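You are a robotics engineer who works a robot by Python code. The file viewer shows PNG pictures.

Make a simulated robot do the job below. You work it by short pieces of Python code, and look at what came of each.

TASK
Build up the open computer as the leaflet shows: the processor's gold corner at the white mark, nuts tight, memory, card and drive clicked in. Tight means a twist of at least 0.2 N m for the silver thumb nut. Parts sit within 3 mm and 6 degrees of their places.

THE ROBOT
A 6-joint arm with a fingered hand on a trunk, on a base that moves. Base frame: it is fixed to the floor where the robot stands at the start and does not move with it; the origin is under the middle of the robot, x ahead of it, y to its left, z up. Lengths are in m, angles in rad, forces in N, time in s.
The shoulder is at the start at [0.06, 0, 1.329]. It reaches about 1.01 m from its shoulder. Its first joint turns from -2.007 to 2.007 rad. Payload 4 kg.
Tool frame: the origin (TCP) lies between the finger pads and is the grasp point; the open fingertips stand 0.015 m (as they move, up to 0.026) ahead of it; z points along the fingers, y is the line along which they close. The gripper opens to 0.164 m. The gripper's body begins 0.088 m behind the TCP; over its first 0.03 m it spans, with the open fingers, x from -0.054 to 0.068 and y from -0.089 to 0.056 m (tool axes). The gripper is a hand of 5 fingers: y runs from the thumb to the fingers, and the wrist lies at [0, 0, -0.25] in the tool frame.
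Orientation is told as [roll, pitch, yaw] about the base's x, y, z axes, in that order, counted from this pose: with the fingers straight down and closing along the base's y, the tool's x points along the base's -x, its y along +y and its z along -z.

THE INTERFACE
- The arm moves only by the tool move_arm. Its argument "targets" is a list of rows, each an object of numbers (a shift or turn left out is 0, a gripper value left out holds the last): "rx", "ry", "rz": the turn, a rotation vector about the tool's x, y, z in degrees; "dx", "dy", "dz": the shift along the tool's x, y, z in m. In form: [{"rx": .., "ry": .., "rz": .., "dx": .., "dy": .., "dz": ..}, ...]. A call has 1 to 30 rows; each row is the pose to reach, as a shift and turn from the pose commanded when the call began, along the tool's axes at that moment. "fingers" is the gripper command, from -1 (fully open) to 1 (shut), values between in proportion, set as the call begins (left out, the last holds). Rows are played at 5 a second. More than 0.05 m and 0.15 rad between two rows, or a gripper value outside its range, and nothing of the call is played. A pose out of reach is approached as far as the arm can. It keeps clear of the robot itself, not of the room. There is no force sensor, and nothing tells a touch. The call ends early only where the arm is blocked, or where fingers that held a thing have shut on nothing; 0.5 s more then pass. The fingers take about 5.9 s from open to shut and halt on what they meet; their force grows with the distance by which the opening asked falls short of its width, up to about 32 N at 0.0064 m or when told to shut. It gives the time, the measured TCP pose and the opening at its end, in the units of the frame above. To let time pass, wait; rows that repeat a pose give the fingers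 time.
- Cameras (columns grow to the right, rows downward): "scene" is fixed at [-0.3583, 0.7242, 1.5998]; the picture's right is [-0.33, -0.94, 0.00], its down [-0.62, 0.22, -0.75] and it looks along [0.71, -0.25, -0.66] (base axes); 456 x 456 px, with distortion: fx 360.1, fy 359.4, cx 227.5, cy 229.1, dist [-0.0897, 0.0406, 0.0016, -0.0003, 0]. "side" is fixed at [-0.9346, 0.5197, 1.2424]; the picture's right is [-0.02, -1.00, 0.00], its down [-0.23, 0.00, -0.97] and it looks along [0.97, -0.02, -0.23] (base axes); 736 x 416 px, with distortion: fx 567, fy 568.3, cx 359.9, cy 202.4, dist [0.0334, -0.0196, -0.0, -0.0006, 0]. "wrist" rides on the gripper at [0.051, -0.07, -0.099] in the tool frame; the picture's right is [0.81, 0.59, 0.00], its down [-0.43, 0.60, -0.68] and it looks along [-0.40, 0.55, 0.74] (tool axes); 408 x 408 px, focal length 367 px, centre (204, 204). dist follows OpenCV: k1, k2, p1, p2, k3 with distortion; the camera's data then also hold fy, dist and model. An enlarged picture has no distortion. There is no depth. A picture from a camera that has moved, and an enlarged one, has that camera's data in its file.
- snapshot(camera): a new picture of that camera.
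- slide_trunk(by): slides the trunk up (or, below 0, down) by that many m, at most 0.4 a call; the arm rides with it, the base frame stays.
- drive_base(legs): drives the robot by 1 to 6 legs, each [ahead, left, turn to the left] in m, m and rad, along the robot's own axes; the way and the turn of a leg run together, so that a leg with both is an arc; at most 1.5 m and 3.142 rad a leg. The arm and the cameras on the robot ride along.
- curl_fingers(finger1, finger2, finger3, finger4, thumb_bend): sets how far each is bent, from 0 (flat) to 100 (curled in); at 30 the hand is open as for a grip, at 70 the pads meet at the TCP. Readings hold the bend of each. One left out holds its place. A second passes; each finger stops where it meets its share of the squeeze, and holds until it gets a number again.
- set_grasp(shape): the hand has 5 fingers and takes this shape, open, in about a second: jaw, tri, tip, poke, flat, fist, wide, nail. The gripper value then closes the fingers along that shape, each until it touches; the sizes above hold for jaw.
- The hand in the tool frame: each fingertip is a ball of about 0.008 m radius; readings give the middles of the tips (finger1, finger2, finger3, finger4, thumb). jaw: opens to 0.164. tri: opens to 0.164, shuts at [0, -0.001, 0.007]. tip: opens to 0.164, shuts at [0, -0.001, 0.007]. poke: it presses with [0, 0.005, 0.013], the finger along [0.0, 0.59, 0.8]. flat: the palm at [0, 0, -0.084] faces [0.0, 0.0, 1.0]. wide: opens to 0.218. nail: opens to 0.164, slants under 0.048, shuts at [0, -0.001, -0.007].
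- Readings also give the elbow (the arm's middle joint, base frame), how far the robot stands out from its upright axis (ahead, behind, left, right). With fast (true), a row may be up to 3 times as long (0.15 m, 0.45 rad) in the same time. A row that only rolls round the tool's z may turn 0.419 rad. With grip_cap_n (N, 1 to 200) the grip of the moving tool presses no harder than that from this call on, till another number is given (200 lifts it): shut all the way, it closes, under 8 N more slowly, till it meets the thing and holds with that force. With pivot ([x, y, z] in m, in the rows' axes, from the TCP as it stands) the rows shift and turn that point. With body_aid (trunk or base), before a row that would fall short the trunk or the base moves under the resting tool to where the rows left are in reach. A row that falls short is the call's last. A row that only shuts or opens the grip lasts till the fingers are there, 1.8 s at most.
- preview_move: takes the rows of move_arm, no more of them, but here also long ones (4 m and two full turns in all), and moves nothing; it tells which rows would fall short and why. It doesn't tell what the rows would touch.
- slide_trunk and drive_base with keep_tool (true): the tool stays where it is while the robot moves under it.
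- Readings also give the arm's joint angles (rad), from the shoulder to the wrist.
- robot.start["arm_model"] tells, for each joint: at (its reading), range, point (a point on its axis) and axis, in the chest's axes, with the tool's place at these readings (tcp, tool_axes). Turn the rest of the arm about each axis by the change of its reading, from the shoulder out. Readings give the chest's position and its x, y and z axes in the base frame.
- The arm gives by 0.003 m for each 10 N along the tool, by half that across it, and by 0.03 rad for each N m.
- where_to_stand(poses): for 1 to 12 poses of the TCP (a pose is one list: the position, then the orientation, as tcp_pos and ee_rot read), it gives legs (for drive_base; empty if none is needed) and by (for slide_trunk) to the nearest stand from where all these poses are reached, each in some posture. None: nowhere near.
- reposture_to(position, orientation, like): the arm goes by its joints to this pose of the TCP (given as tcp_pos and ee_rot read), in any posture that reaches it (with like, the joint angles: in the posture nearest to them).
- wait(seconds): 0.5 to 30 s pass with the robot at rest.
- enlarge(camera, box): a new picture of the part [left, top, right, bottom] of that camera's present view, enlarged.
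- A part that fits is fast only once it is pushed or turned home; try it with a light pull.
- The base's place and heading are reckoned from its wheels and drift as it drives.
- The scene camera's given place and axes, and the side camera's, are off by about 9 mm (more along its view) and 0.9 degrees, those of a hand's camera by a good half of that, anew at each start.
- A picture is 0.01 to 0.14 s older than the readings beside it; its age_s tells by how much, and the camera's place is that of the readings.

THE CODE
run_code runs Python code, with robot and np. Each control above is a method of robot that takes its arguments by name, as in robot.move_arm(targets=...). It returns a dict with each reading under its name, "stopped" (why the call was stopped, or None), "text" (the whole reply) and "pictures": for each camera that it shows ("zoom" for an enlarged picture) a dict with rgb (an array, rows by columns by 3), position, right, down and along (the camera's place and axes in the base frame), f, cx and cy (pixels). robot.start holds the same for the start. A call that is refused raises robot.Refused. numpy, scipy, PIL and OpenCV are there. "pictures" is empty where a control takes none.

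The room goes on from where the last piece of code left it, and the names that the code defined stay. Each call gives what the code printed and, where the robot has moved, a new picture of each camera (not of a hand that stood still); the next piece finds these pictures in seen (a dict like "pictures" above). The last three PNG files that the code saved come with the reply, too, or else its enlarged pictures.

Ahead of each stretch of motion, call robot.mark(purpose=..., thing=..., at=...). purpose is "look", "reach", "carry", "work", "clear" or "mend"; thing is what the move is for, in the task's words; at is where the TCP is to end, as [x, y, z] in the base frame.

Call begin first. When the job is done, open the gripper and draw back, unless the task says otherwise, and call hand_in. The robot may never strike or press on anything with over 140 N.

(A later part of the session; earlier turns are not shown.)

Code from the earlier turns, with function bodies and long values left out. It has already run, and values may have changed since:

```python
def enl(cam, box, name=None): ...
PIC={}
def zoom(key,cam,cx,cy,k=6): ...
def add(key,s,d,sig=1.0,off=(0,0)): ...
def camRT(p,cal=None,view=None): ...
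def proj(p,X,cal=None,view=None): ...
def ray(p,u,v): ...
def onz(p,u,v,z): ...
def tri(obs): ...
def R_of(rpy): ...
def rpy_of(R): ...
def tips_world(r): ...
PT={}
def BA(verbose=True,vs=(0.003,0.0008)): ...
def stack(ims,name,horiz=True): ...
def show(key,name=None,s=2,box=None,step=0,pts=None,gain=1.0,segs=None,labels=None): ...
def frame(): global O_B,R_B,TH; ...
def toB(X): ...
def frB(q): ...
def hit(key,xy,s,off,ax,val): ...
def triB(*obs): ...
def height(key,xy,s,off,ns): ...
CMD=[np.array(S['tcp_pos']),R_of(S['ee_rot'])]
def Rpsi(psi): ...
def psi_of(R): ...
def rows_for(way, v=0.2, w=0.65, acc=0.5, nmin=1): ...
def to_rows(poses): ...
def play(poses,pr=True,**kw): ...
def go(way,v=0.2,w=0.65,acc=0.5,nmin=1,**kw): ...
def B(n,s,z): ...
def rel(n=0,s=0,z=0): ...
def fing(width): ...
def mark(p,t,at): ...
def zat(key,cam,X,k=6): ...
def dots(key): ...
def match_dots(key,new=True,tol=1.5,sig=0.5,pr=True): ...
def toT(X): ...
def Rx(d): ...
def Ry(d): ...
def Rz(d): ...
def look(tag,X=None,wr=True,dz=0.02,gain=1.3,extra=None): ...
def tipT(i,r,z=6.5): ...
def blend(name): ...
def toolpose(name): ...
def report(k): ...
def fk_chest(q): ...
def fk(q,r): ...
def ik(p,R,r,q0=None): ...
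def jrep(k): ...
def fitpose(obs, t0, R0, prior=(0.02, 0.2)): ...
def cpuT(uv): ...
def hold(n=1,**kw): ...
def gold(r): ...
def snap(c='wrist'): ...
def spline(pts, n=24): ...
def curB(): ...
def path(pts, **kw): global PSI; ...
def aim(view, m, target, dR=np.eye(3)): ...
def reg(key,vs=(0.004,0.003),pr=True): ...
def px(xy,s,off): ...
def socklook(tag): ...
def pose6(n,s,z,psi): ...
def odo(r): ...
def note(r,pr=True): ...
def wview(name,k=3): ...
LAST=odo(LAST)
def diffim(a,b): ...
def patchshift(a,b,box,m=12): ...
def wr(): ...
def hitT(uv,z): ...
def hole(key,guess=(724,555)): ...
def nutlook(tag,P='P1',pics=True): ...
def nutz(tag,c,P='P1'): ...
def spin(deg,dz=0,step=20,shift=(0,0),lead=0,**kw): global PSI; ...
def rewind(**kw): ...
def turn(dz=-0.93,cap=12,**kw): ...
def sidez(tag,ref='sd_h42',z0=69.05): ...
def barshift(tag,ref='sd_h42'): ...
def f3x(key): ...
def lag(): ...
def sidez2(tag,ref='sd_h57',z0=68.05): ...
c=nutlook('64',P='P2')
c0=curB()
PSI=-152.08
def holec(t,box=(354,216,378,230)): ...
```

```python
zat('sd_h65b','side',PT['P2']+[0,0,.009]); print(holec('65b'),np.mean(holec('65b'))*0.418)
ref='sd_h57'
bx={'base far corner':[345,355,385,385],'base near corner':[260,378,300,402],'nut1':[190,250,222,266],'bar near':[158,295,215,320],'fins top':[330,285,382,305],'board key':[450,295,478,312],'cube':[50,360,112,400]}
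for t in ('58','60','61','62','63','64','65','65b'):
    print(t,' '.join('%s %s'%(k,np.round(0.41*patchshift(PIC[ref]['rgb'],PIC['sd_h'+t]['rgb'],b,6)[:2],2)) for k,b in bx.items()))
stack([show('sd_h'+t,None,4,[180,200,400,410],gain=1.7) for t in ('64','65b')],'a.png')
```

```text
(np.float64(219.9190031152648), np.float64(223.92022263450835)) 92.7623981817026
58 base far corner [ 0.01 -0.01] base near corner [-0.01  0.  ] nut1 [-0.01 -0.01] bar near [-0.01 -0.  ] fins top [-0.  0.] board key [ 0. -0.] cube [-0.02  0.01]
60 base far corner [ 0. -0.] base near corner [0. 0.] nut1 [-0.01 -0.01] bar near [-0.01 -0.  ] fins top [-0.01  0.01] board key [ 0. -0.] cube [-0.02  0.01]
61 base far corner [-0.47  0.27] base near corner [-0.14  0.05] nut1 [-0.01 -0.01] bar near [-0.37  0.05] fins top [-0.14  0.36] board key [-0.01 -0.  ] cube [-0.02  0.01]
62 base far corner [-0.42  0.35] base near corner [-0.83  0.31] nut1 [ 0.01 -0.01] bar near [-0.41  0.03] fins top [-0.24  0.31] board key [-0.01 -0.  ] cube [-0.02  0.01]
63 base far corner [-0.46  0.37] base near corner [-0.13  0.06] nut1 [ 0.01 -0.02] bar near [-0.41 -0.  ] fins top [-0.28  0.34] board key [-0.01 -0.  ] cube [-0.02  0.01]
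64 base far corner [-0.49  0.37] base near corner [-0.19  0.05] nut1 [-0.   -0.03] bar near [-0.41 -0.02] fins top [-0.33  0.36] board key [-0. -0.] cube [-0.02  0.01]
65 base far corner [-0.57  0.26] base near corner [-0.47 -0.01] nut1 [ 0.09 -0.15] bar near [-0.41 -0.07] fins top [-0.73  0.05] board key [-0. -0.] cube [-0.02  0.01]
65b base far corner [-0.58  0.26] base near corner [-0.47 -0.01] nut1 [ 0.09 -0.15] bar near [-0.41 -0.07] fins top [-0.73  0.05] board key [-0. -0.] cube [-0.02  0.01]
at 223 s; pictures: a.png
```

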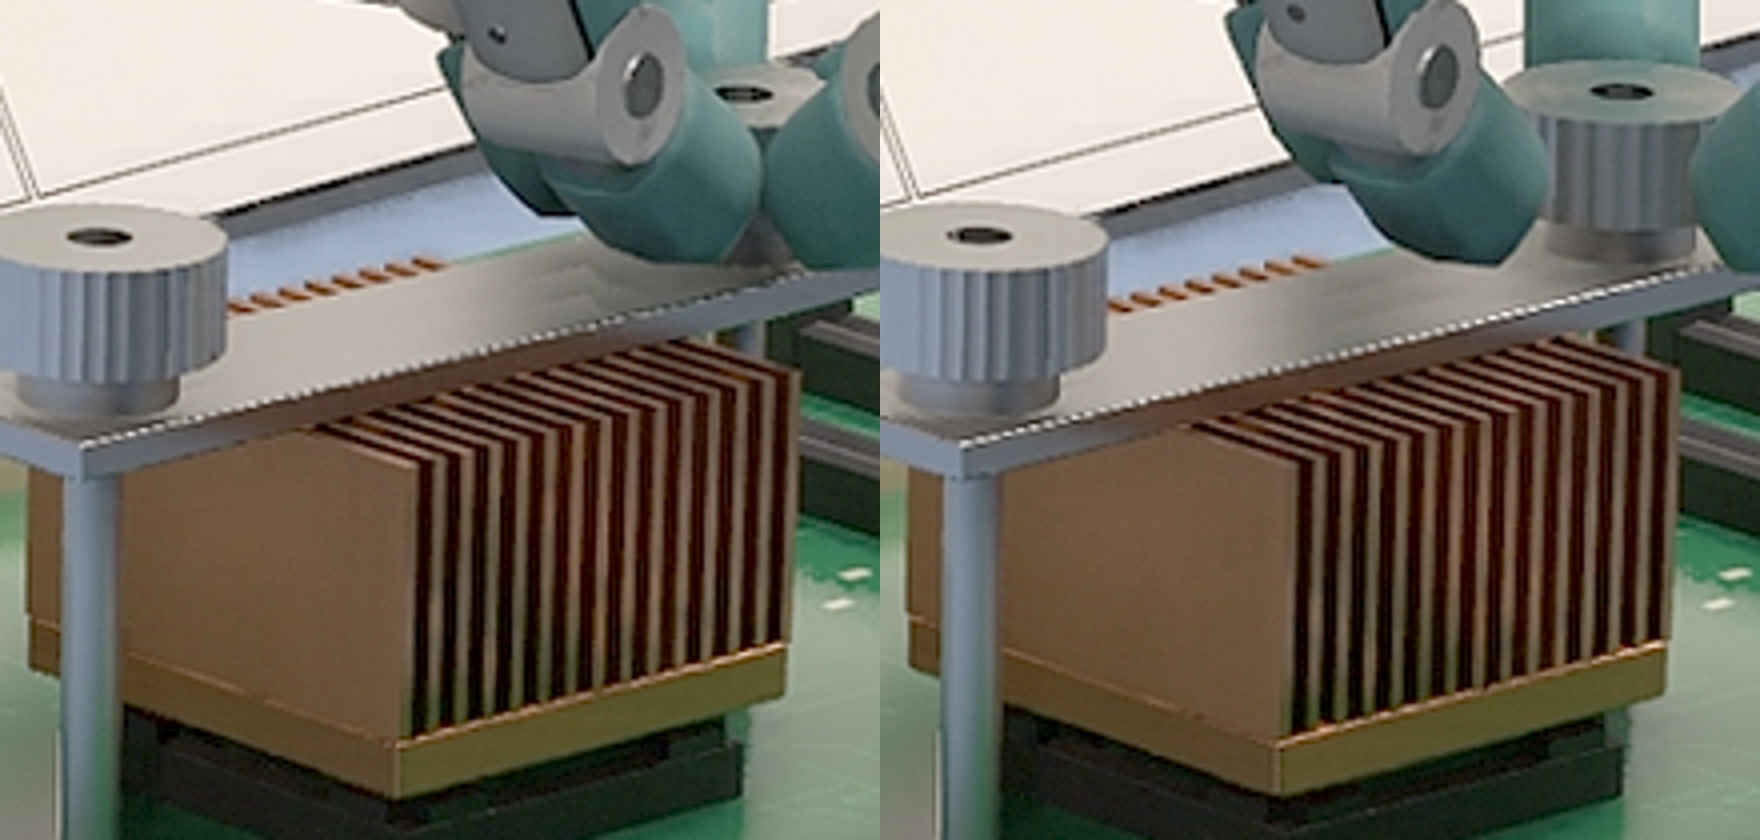

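```python
def spin(deg,dz=0,step=20,shift=(0,0),lead=0,**kw):
    global PSI
    n=int(np.ceil(abs(deg)/step)); w=np.array([0.4]+[1]*max(n-1,1)+[0.6]) if n>2 else np.ones(n); u=np.cumsum(w)/w.sum()
    p0,R0=CMD[0].copy(),CMD[1].copy(); d=R_B@np.array([shift[0],shift[1],dz])/1000
    r=play([(p0,R0)]*lead+[(p0+d*k,R0@Rz(deg*k)) for k in u],**kw); PSI-=deg
    return r
def path(pts,**kw):
    global PSI
    P=spline([curB()]+list(pts))
    r=go([(B(*p[:3]),Rpsi(p[3])) for p in P[1:]],**kw); PSI=pts[-1][3]
    return r
def rows_path(start,pts,**kw):
    keep=[CMD[0].copy(),CMD[1].copy()]
    CMD[0],CMD[1]=B(*start[:3]),Rpsi(start[3])
    try: return rows_for([(B(*p[:3]),Rpsi(p[3])) for p in spline([start]+list(pts))[1:]],**kw)
    finally: CMD[0],CMD[1]=keep
c0=curB(); print(c0)
w=np.array([0.4]+[1]*9+[0.6]); u=np.cumsum(w)/w.sum()
for lift in (18,9,0):
    st=np.array([c0[0],c0[1],c0[2]+lift,68.0])
    poses=[(B(*(c0+(st-c0)*k)[:3]),Rpsi((c0+(st-c0)*k)[3])) for k in u]
    poses+=rows_path(st,[(c0[0],c0[1],94,78),(-29.4,105.9,94,124),(-29.4,105.9,67.6,137)],v=0.09,w=0.7,acc=0.3)
    try: play(poses); PSI=137; print('lift',lift); break
    except robot.Refused as e: print(lift,e)
c=nutlook('66'); print('nutz',nutz('66',c),'sidez',sidez('66'))
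```

```text
[ -28.733   17.528   66.75  -152.08 ]
t 227.7 stop None | tcpB [-29.925 105.361  69.069] psi 137.0 tilt [0.159 0.087] | meas-cmd [-0.525 -0.539  1.469] | w 0.0366 bend [61.0, 62.0, 61.0, 61.0, 61.0] q7 -2.553
lift 18
w66 2 pts rms 0.02 []
w66 true [-31.624 105.474  67.859] psi 137.07 tilt [0.104 0.036] | true-cmd [-2.224 -0.426  0.259] rot [ 0.036 -0.104  0.073] | true-read [-1.699  0.113 -1.21 ]
hole [708.186 540.254] score 0.25 tool at z=1: [-0.924 -2.485  1.   ]
nutz [-29.749 106.179  64.638] sidez (np.float64(65.17768599987029), array([-0.725,  9.681,  0.805]))
at 228 s; pictures: scene, wrist, side, a.png, b.png
```

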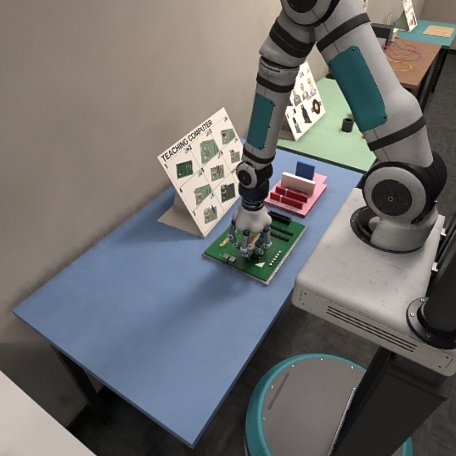

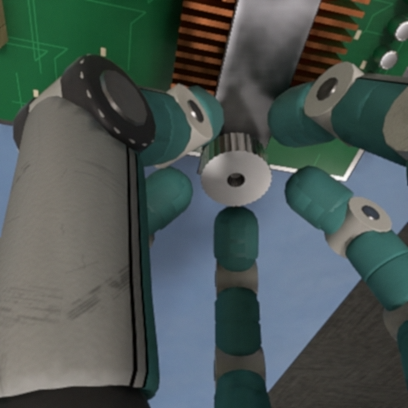

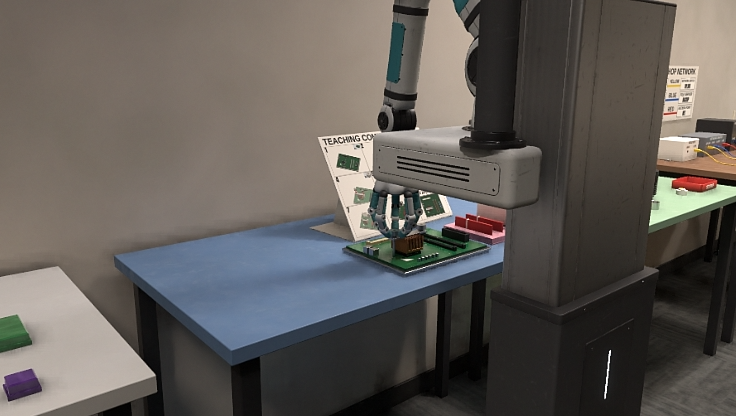

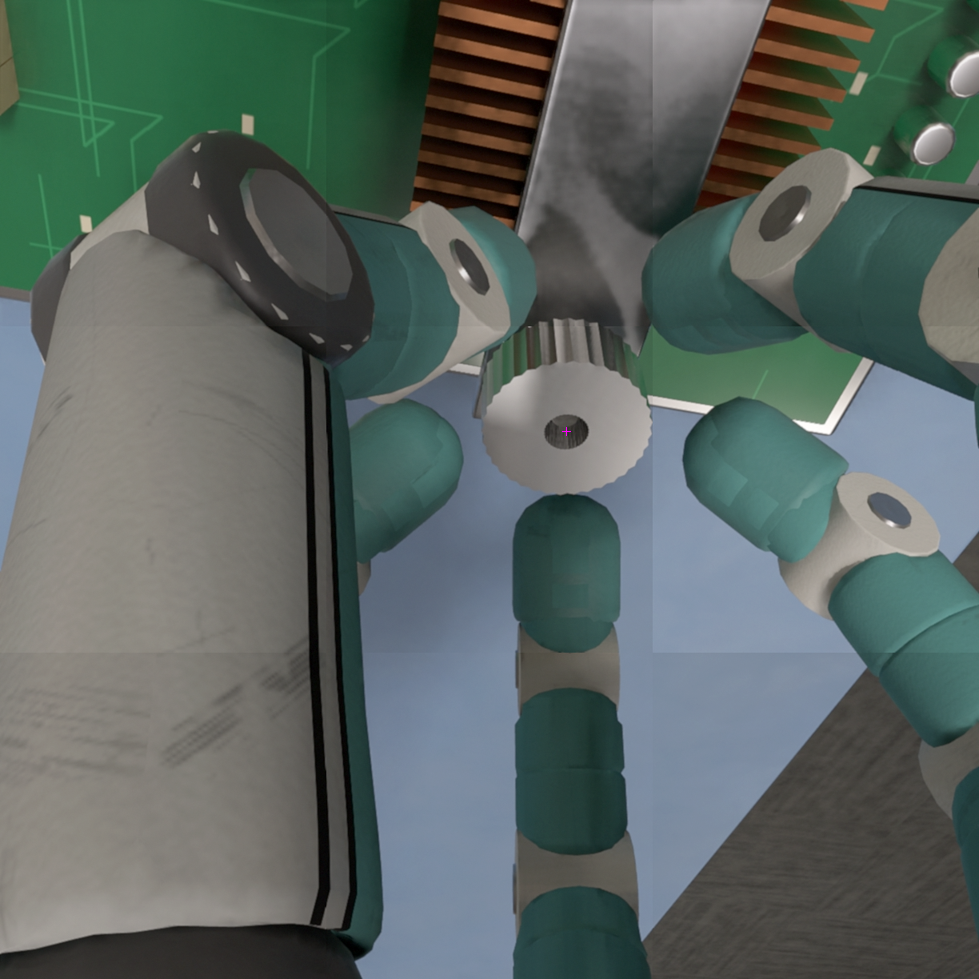

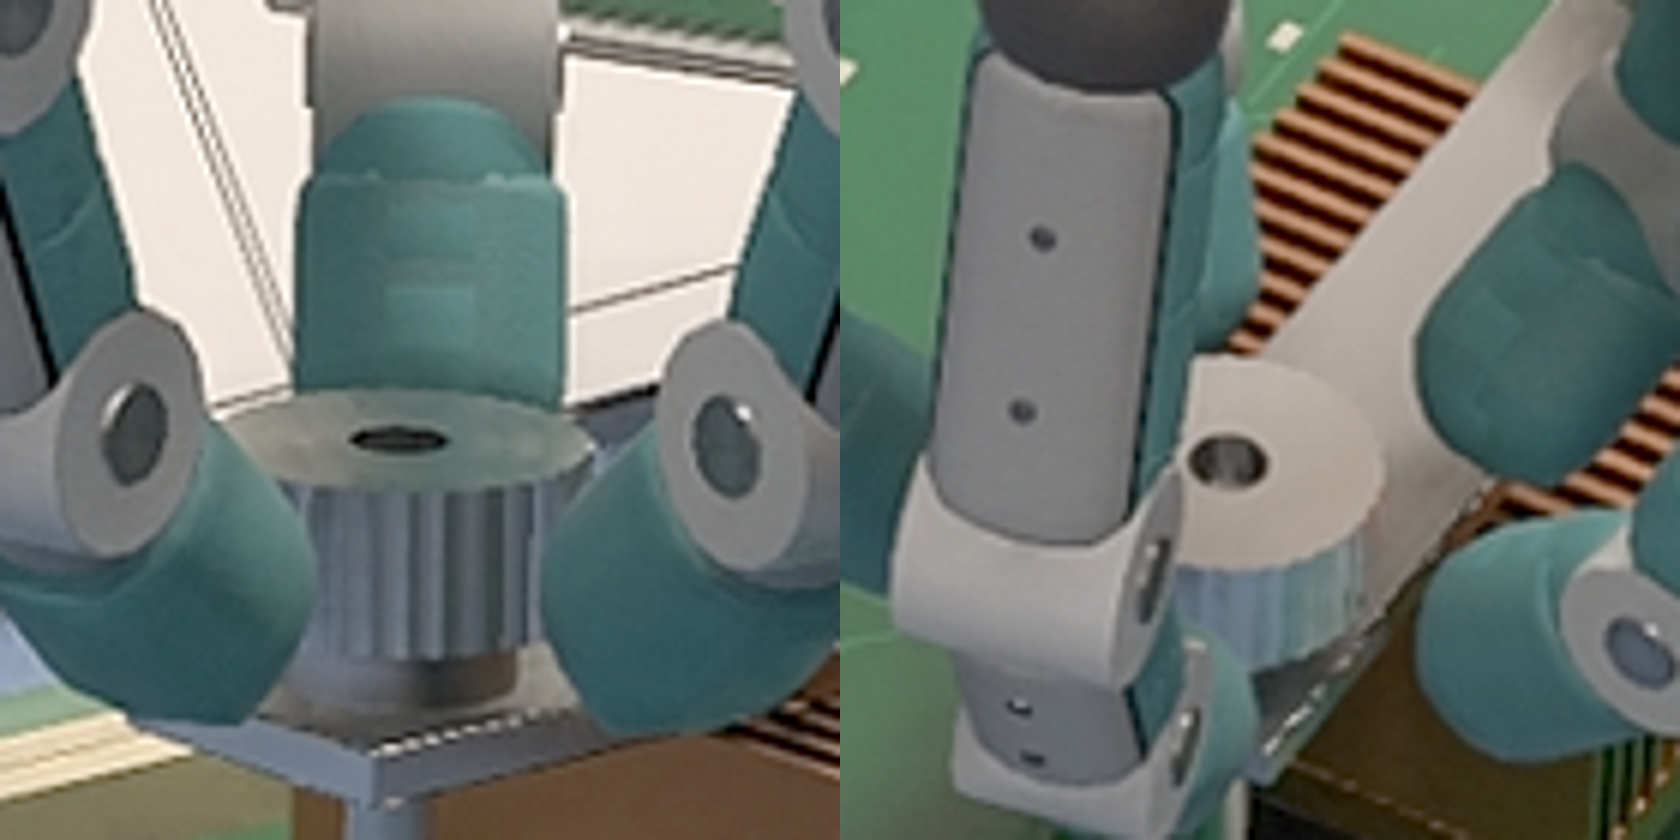

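```python
mark('work','thumb nut',B(-29.9,106.2,66.5))
go([(rel(1.6,0.5,-0.3),None)],nmin=3,v=0.02,acc=0.1,fingers=1,grip_cap_n=32)
def both(t):
    zat('sd_p'+t,'side',PT['P2']+[0,0,.009]); PIC['sd_hp'+t]=PIC['sd_p'+t]
    print('nut2 depth %.2f'%(np.mean(holec('p'+t))*0.418-92.374),' '.join('%s %s'%(k,np.round(0.41*patchshift(PIC['sd_h57']['rgb'],PIC['sd_p'+t]['rgb'],b,6)[:2],2)) for k,b in bx.items() if k[:3] in ('bas','fin')))
    print('nut1 depth',np.mean(holec(t,(355,217,379,231)))*0.40-np.mean(holec('66',(355,217,379,231)))*0.40)
zat('sd_h67','side',PT['P1']+[0,0,.009]); both('67')
spin(144,dz=-0.3,step=14)
print('lag',lag(),LAST['fingertips'],LAST['joint angles'])
c=nutlook('68'); print('nutz',nutz('68',c),'sidez',sidez('68'),f3x('w68')); both('68')
```

```text
t 229.8 stop None | tcpB [-30.127 106.548  67.869] psi 136.8 tilt [ 0.086 -0.159] | meas-cmd [-2.327  0.148  0.569] | w 0.0186 bend [67.0, 67.0, 66.0, 66.0, 65.0] q7 -2.538
nut2 depth 0.67 base far corner [-0.5   0.37] base near corner [-0.23  0.09] fins top [-0.32  0.36]
nut1 depth 0.0961551239209939
t 232.7 stop None | tcpB [-27.16  106.091  67.769] psi -6.3 tilt [-0.19  -0.152] | meas-cmd [ 0.64  -0.309  0.769] | w 0.0186 bend [66.0, 67.0, 67.0, 66.0, 65.0] q7 -0.03
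lag -0.740662333577592 [[0.0153, -0.0062, 0.007], [0.0119, 0.0103, 0.0044], [-0.0078, 0.0136, 0.0064], [-0.0165, -0.0024, 0.0066], [0.0004, -0.017, 0.0063]] [0.147, 0.572, 0.0, 2.388, -0.014, 0.183, -0.03]
w68 6 pts rms 0.20 []
w68 true [-28.192 106.364  66.411] psi -6.21 tilt [-0.154 -0.111] | true-cmd [-0.392 -0.036 -0.589] rot [-0.11   0.155  0.793] | true-read [-1.033  0.273 -1.358]
hole [717.381 541.894] score 0.19 tool at z=1: [-0.193 -1.662  1.   ]
nutz [-29.824 106.319  65.349] sidez (np.float64(72.67649151682853), array([-14.   ,  -9.066,   0.663])) 735.0
nut2 depth 0.67 base far corner [-0.6   0.36] base near corner [-0.98  0.3 ] fins top [-0.55  0.44]
nut1 depth 0.3811505623091165
at 233 s; pictures: scene, wrist, side, a.png, b.png
```

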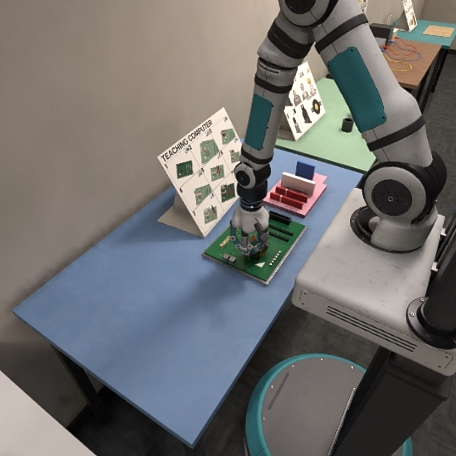

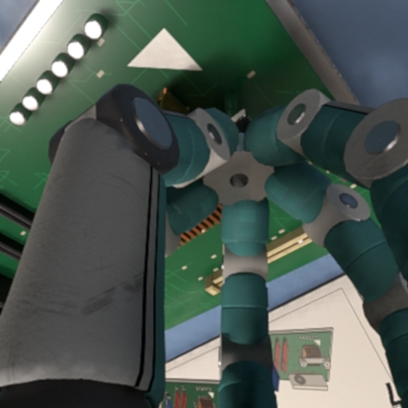

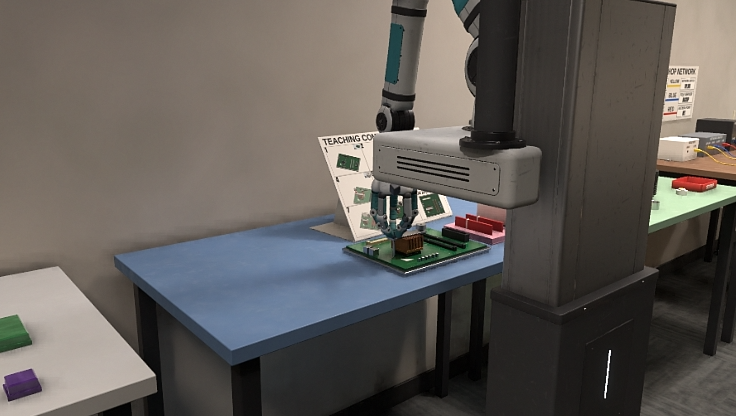

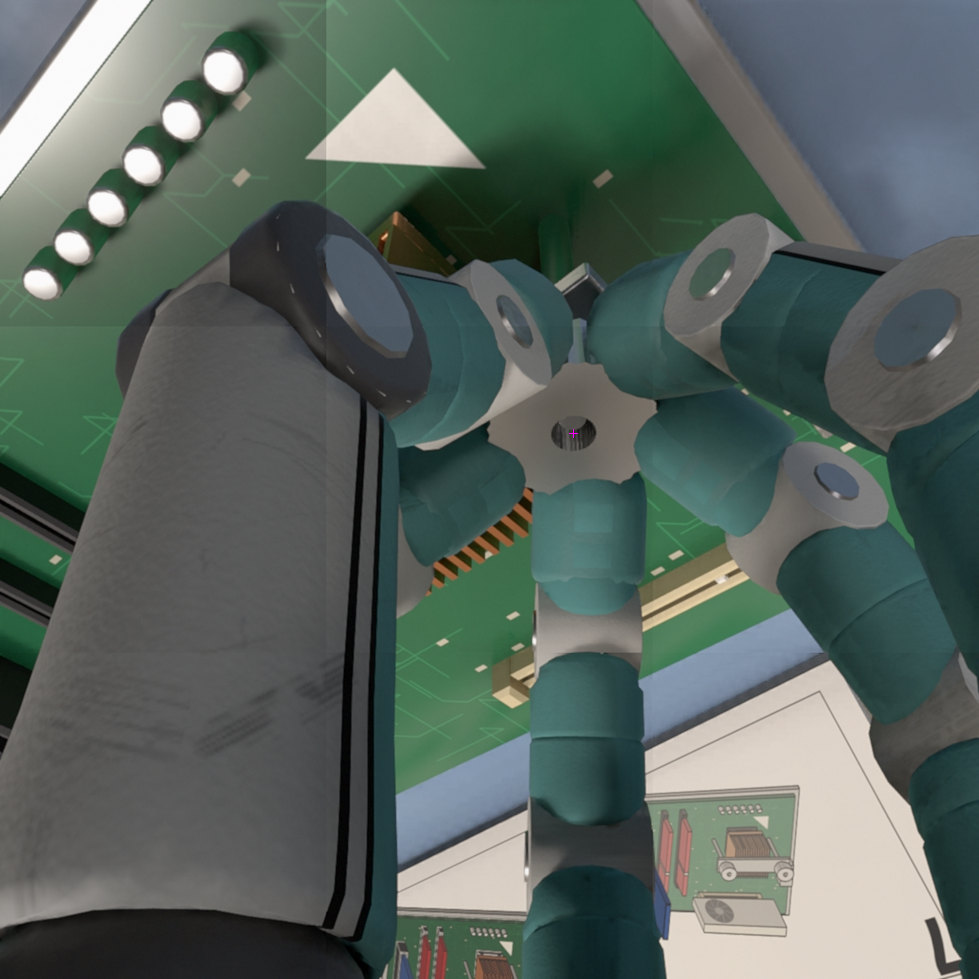

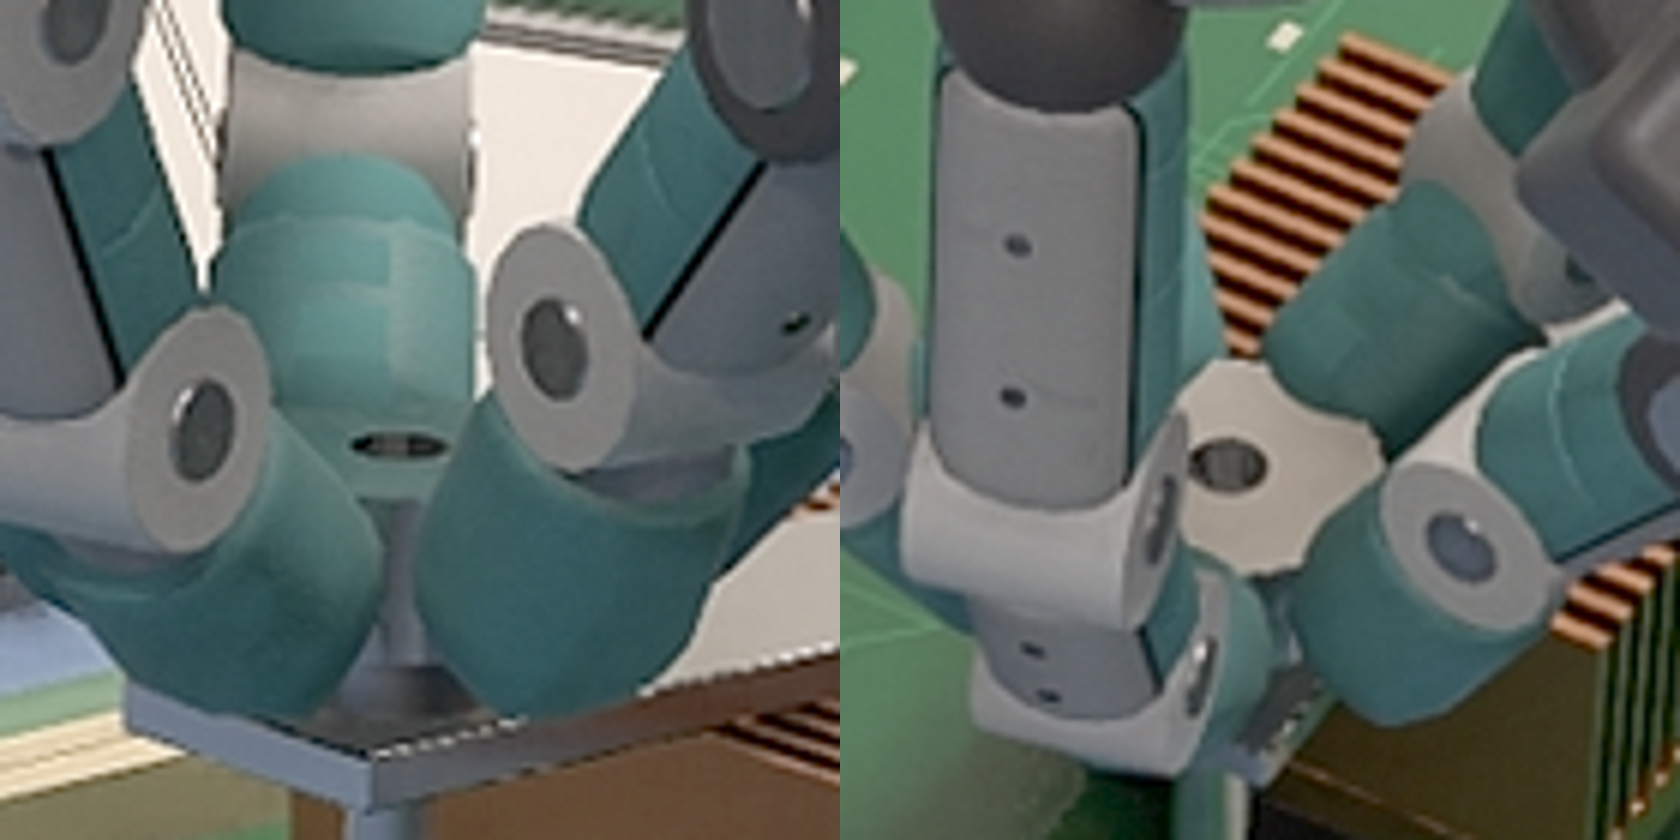

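```python
spin(72,dz=-0.1,step=12,shift=(-0.8,0))
print('lag',lag(),LAST['fingertips'],LAST['joint angles'])
c=nutlook('69'); print('nutz',nutz('69',c),'sidez',sidez('69'),f3x('w69')); both('69')
for t in ('48','49','66','67','68','69'): print(t,holec(t,(355,217,379,231)),np.mean(holec(t,(355,217,379,231)))*0.40)
```

```text
t 234.7 stop None | tcpB [-18.864 108.282  70.369] psi -79.4 tilt [ 0.996 -0.338] | meas-cmd [9.736 1.882 3.469] | w 0.0179 bend [75.0, 72.0, 65.0, 70.0, 66.0] q7 1.244
lag 0.3726083304624355 [[0.0017, -0.0015, -0.001], [0.0001, 0.0091, 0.0012], [-0.0079, 0.0142, 0.0067], [-0.0096, -0.0147, 0.0004], [-0.0002, -0.013, 0.005]] [0.145, 0.56, 0.0, 2.386, -0.009, 0.175, 1.244]
code20:21: RuntimeWarning: divide by zero encountered in divide
  w=np.clip((red[s2]-b)/(top-b)*1.6-.3,0,1)*inner; yy,xx=np.mgrid[s2]
code20:21: RuntimeWarning: invalid value encountered in divide
  w=np.clip((red[s2]-b)/(top-b)*1.6-.3,0,1)*inner; yy,xx=np.mgrid[s2]
w69 2 pts rms 1.37 []
w69 true [-19.148 106.8    67.679] psi -79.56 tilt [ 1.213 -0.521] | true-cmd [9.452 0.4   0.779] rot [-0.516 -1.216 -0.556] | true-read [-0.284 -1.482 -2.689]
hole [702.117 539.448] score 0.11 tool at z=1: [-1.428 -2.992  1.   ]
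nutz [-22.757 103.919  59.509] sidez (np.float64(66.82828766107559), array([-14.   ,   5.554,   0.599])) 732.0
nut2 depth 0.73 base far corner [2.46 1.  ] base near corner [2.46 1.19] fins top [-1.97  2.05]
nut1 depth 2.012446093772425
48 (np.float64(220.54761904761904), np.float64(224.7826086956522)) 89.06604554865424
49 (np.float64(221.3955623565417), np.float64(225.91148577449948)) 89.46140962620824
66 (np.float64(220.29725228975855), np.float64(224.6405172413793)) 88.98755390622757
67 (np.float64(220.57130509939498), np.float64(224.84724005134788)) 89.08370903014857
68 (np.float64(221.28311965811966), np.float64(225.56040268456377)) 89.36870446853669
69 (np.float64(227.0), np.float64(228.0)) 91.0
at 235 s; pictures: scene, wrist, side, a.png, b.png
```

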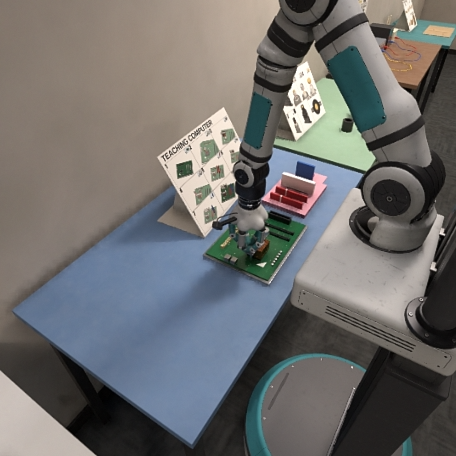

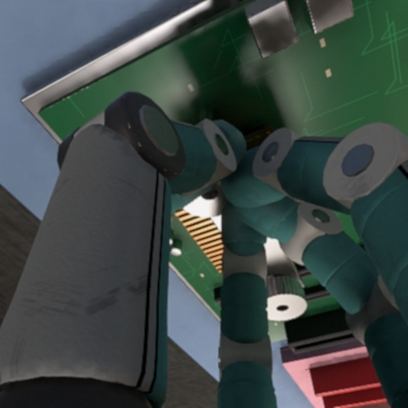

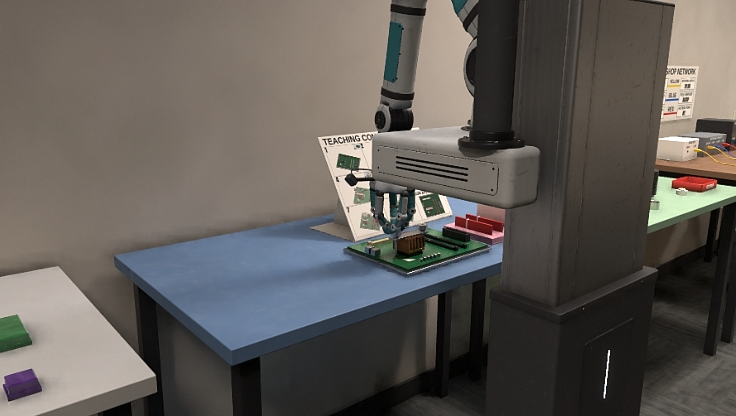

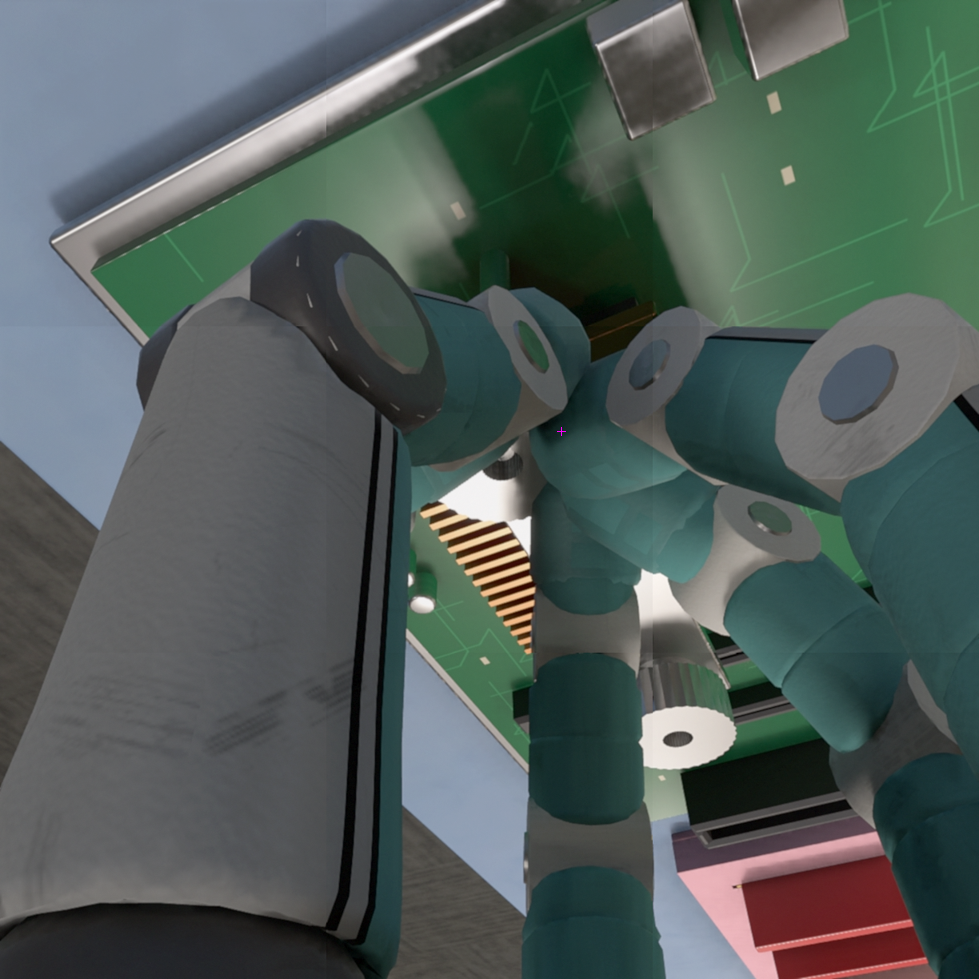

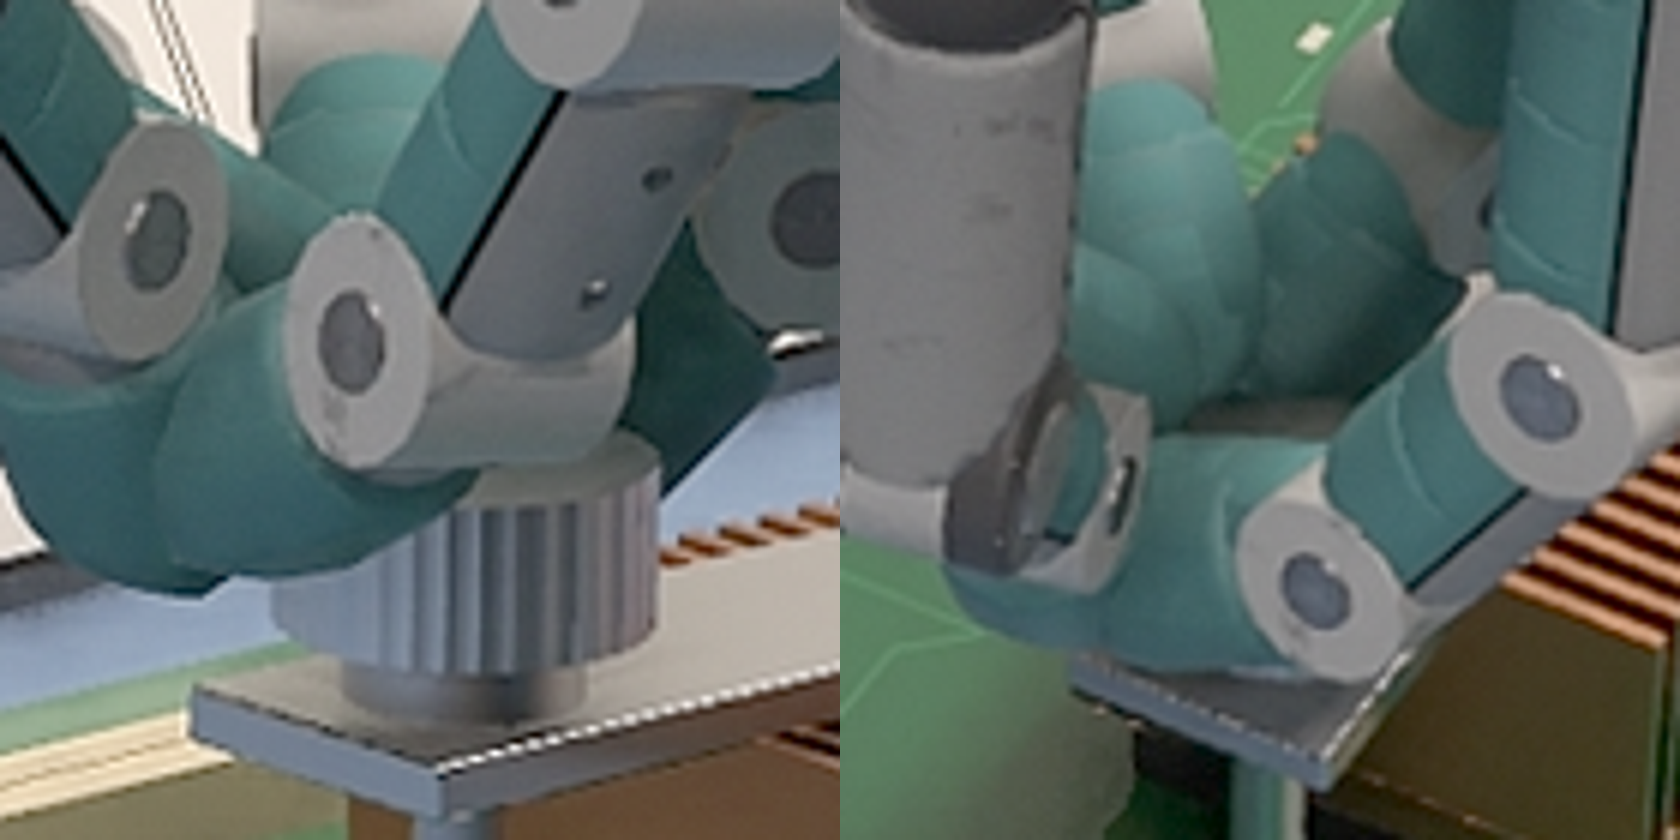

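```python
mark('clear','thumb nut',B(-29,106,100))
hold(1,fingers=fing(0.05))
zat('sd_h70','side',PT['P1']+[0,0,.009]); zat('sc_h70','scene',B(0,20,0),4); wview('w70')
nm=[n for n in PT if n[0] not in 'fq']
show('w70','a.png',1,pts=list(proj('w70',np.array([PT[n] for n in nm]))),labels=nm,gain=1.2)
show('sc_h70','b.png',2.6,pts=list(proj('sc_h70',np.array([PT[n] for n in nm]))),labels=nm,gain=1.2)
show('sd_h70','c.png',2.2,pts=list(proj('sd_h70',np.array([PT[n] for n in nm]))),labels=nm,gain=1.4)
for n in PT: print(n,toB(PT[n])*1000,end='; ')
```

```text
t 235.8 stop None | tcpB [-29.017 107.452  66.469] psi -79.1 tilt [-0.091 -0.134] | meas-cmd [-0.417  1.052 -0.431] | w 0.0497 bend [58.0, 58.0, 57.0, 58.0, 58.0] q7 1.236
BA [106.503 141.736   0.023]; BB [-106.497  141.694    0.008]; T1 [-47.44  104.033   0.03 ]; T2 [-71.738  79.944   0.026]; T3 [-71.71  103.979   0.028]; P1 [-29.969 106.105  60.965]; P2 [-29.786  18.003  60.962]; KC [75.1   77.855  7.312]; K1 [ -0.024 -40.226   7.151]; K2 [  0.179 -73.09    7.142]; d1 [-31.161 119.332   0.026]; d2 [29.928 96.77   0.013]; BC [ 106.439 -141.729   -0.012]; BD [-106.444 -141.702   -0.019]; R1s [  20.166 -214.94    28.972]; R2s [  20.269 -259.969   28.941]; tA [ -84.737 -190.252    1.662]; tB [  84.756 -190.245    1.661]; tC [ -84.797 -409.467    1.651]; tE [ -59.517 -489.189  -12.732]; C0 [ -21.005 -470.069    4.605]; C1 [ -24.354 -434.611    4.6  ]; C3 [  14.665 -466.98     4.606]; D0 [  34.658 -370.391   87.372]; D1 [  34.633 -379.84    87.192]; D2 [ -35.028 -379.481   86.818]; D3 [ -34.746 -370.513   87.232]; tD [  84.789 -409.556    1.656]; f0_0 [-327.981 -386.526  289.349]; f0_1 [-238.652 -327.596  289.572]; f0_2 [-155.758 -392.795  289.64 ]; f0_3 [-193.29  -491.874  289.762]; f0_4 [-298.188 -488.127  288.645]; C2 [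  11.286 -431.132    4.585]; N2 [240.266 555.475   0.13 ]; N1 [ 13.478 495.131   0.133]; H1 [338.05  190.347  21.638]; H2 [256.385 157.619  21.638]; cb1 [343.587 206.059  21.63 ]; cb2 [239.887 164.964  21.633]; cb3 [249.136 142.617  21.637]; cf1 [311.471 209.46   17.763]; cf2 [261.551 189.262  17.764]; cf3 [281.178 139.374  17.762]; cg1 [311.691 208.925 -16.015]; cg2 [262.387 188.822 -16.015]; TBL1 [-179.716  598.204  -16.015]; TBL2 [436.512 598.017 -16.013]; L1 [304.349  84.533 248.393]; L2 [ 333.763 -328.224  249.045]; L3 [ 188.613 -344.806  -13.143]; L4 [152.661  75.21  -11.308]; cb4 [352.507 184.088  21.635]; f1_0 [-120.522 -482.008  137.705]; f1_1 [ -36.791 -406.551  119.515]; f1_2 [   7.583 -402.8    118.778]; f1_3 [ 103.766 -460.322  137.022]; f1_4 [  -8.648 -473.68   119.403]; q0 [  65.151 -125.459    0.025]; q1 [  80.242 -103.734    0.04 ]; q2 [  61.222 -112.742    0.033]; q3 [ 73.333 -97.083   0.043]; q4 [ 96.554 -81.341   0.044]; q5 [ 40.417 -99.72    0.021]; q6 [  12.722 -104.922    0.027]; q7 [   7.355 -100.026    0.027]; q8 [ -66.181 -111.121    0.03 ]; q9 [  7.943 -57.428   0.03 ]; q10 [51.728 -3.701  0.035]; q12 [24.607 -5.185  0.027]; q14 [56.354 20.537  0.03 ]; q15 [32.061 32.561  0.037]; q16 [-8.183 20.822  0.029]; q17 [10.651 45.643  0.028]; q18 [-92.624 -16.363   0.041]; q19 [-69.61   15.796   0.027]; q20 [-77.512  67.993   0.027]; q21 [-31.123 119.356   0.035]; q22 [66.132 70.699  0.033]; q23 [29.882 96.936  0.039]; q24 [ 61.518 123.435   0.031]; q25 [ 55.632 126.031   0.031]; q26 [ 30.824 111.878   0.036]; q29 [69.114 -3.88   0.027]; q30 [ -6.649 -24.734   0.022]; q31 [-13.03  -15.544   0.021]; q11 [-45.453 -57.87    0.027]; q13 [-63.934 -57.408   0.027]; q27 [-51.423 -86.692   0.027]; q28 [ 18.489 -84.417   0.027]; q32 [-13.448  88.576   0.027]; q33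 [ 4.215 50.626  0.027]; q34 [ 42.312 118.767   0.031]; ft1 [-517.754   -7.341 -809.525]; ft2 [-552.375   20.059 -809.559]; ft3 [-520.693   -8.129 -809.519]; ft4 [-552.486   17.042 -809.538]; ft5 [-575.184  -44.369 -809.516]; tF [  59.635 -489.491  -12.557]; S0 [-52.795  85.137   5.693]; S1 [-6.585 85.21   5.699]; S3 [-52.741  38.955   5.71 ]; E0 [-48.161  78.426 100.934]; E1 [-12.92   78.332 101.818]; E2 [-13.437  42.711 102.326]; E3 [-47.874  42.157 100.191];
at 236 s; pictures: scene, wrist, side, a.png, b.png, c.png
```

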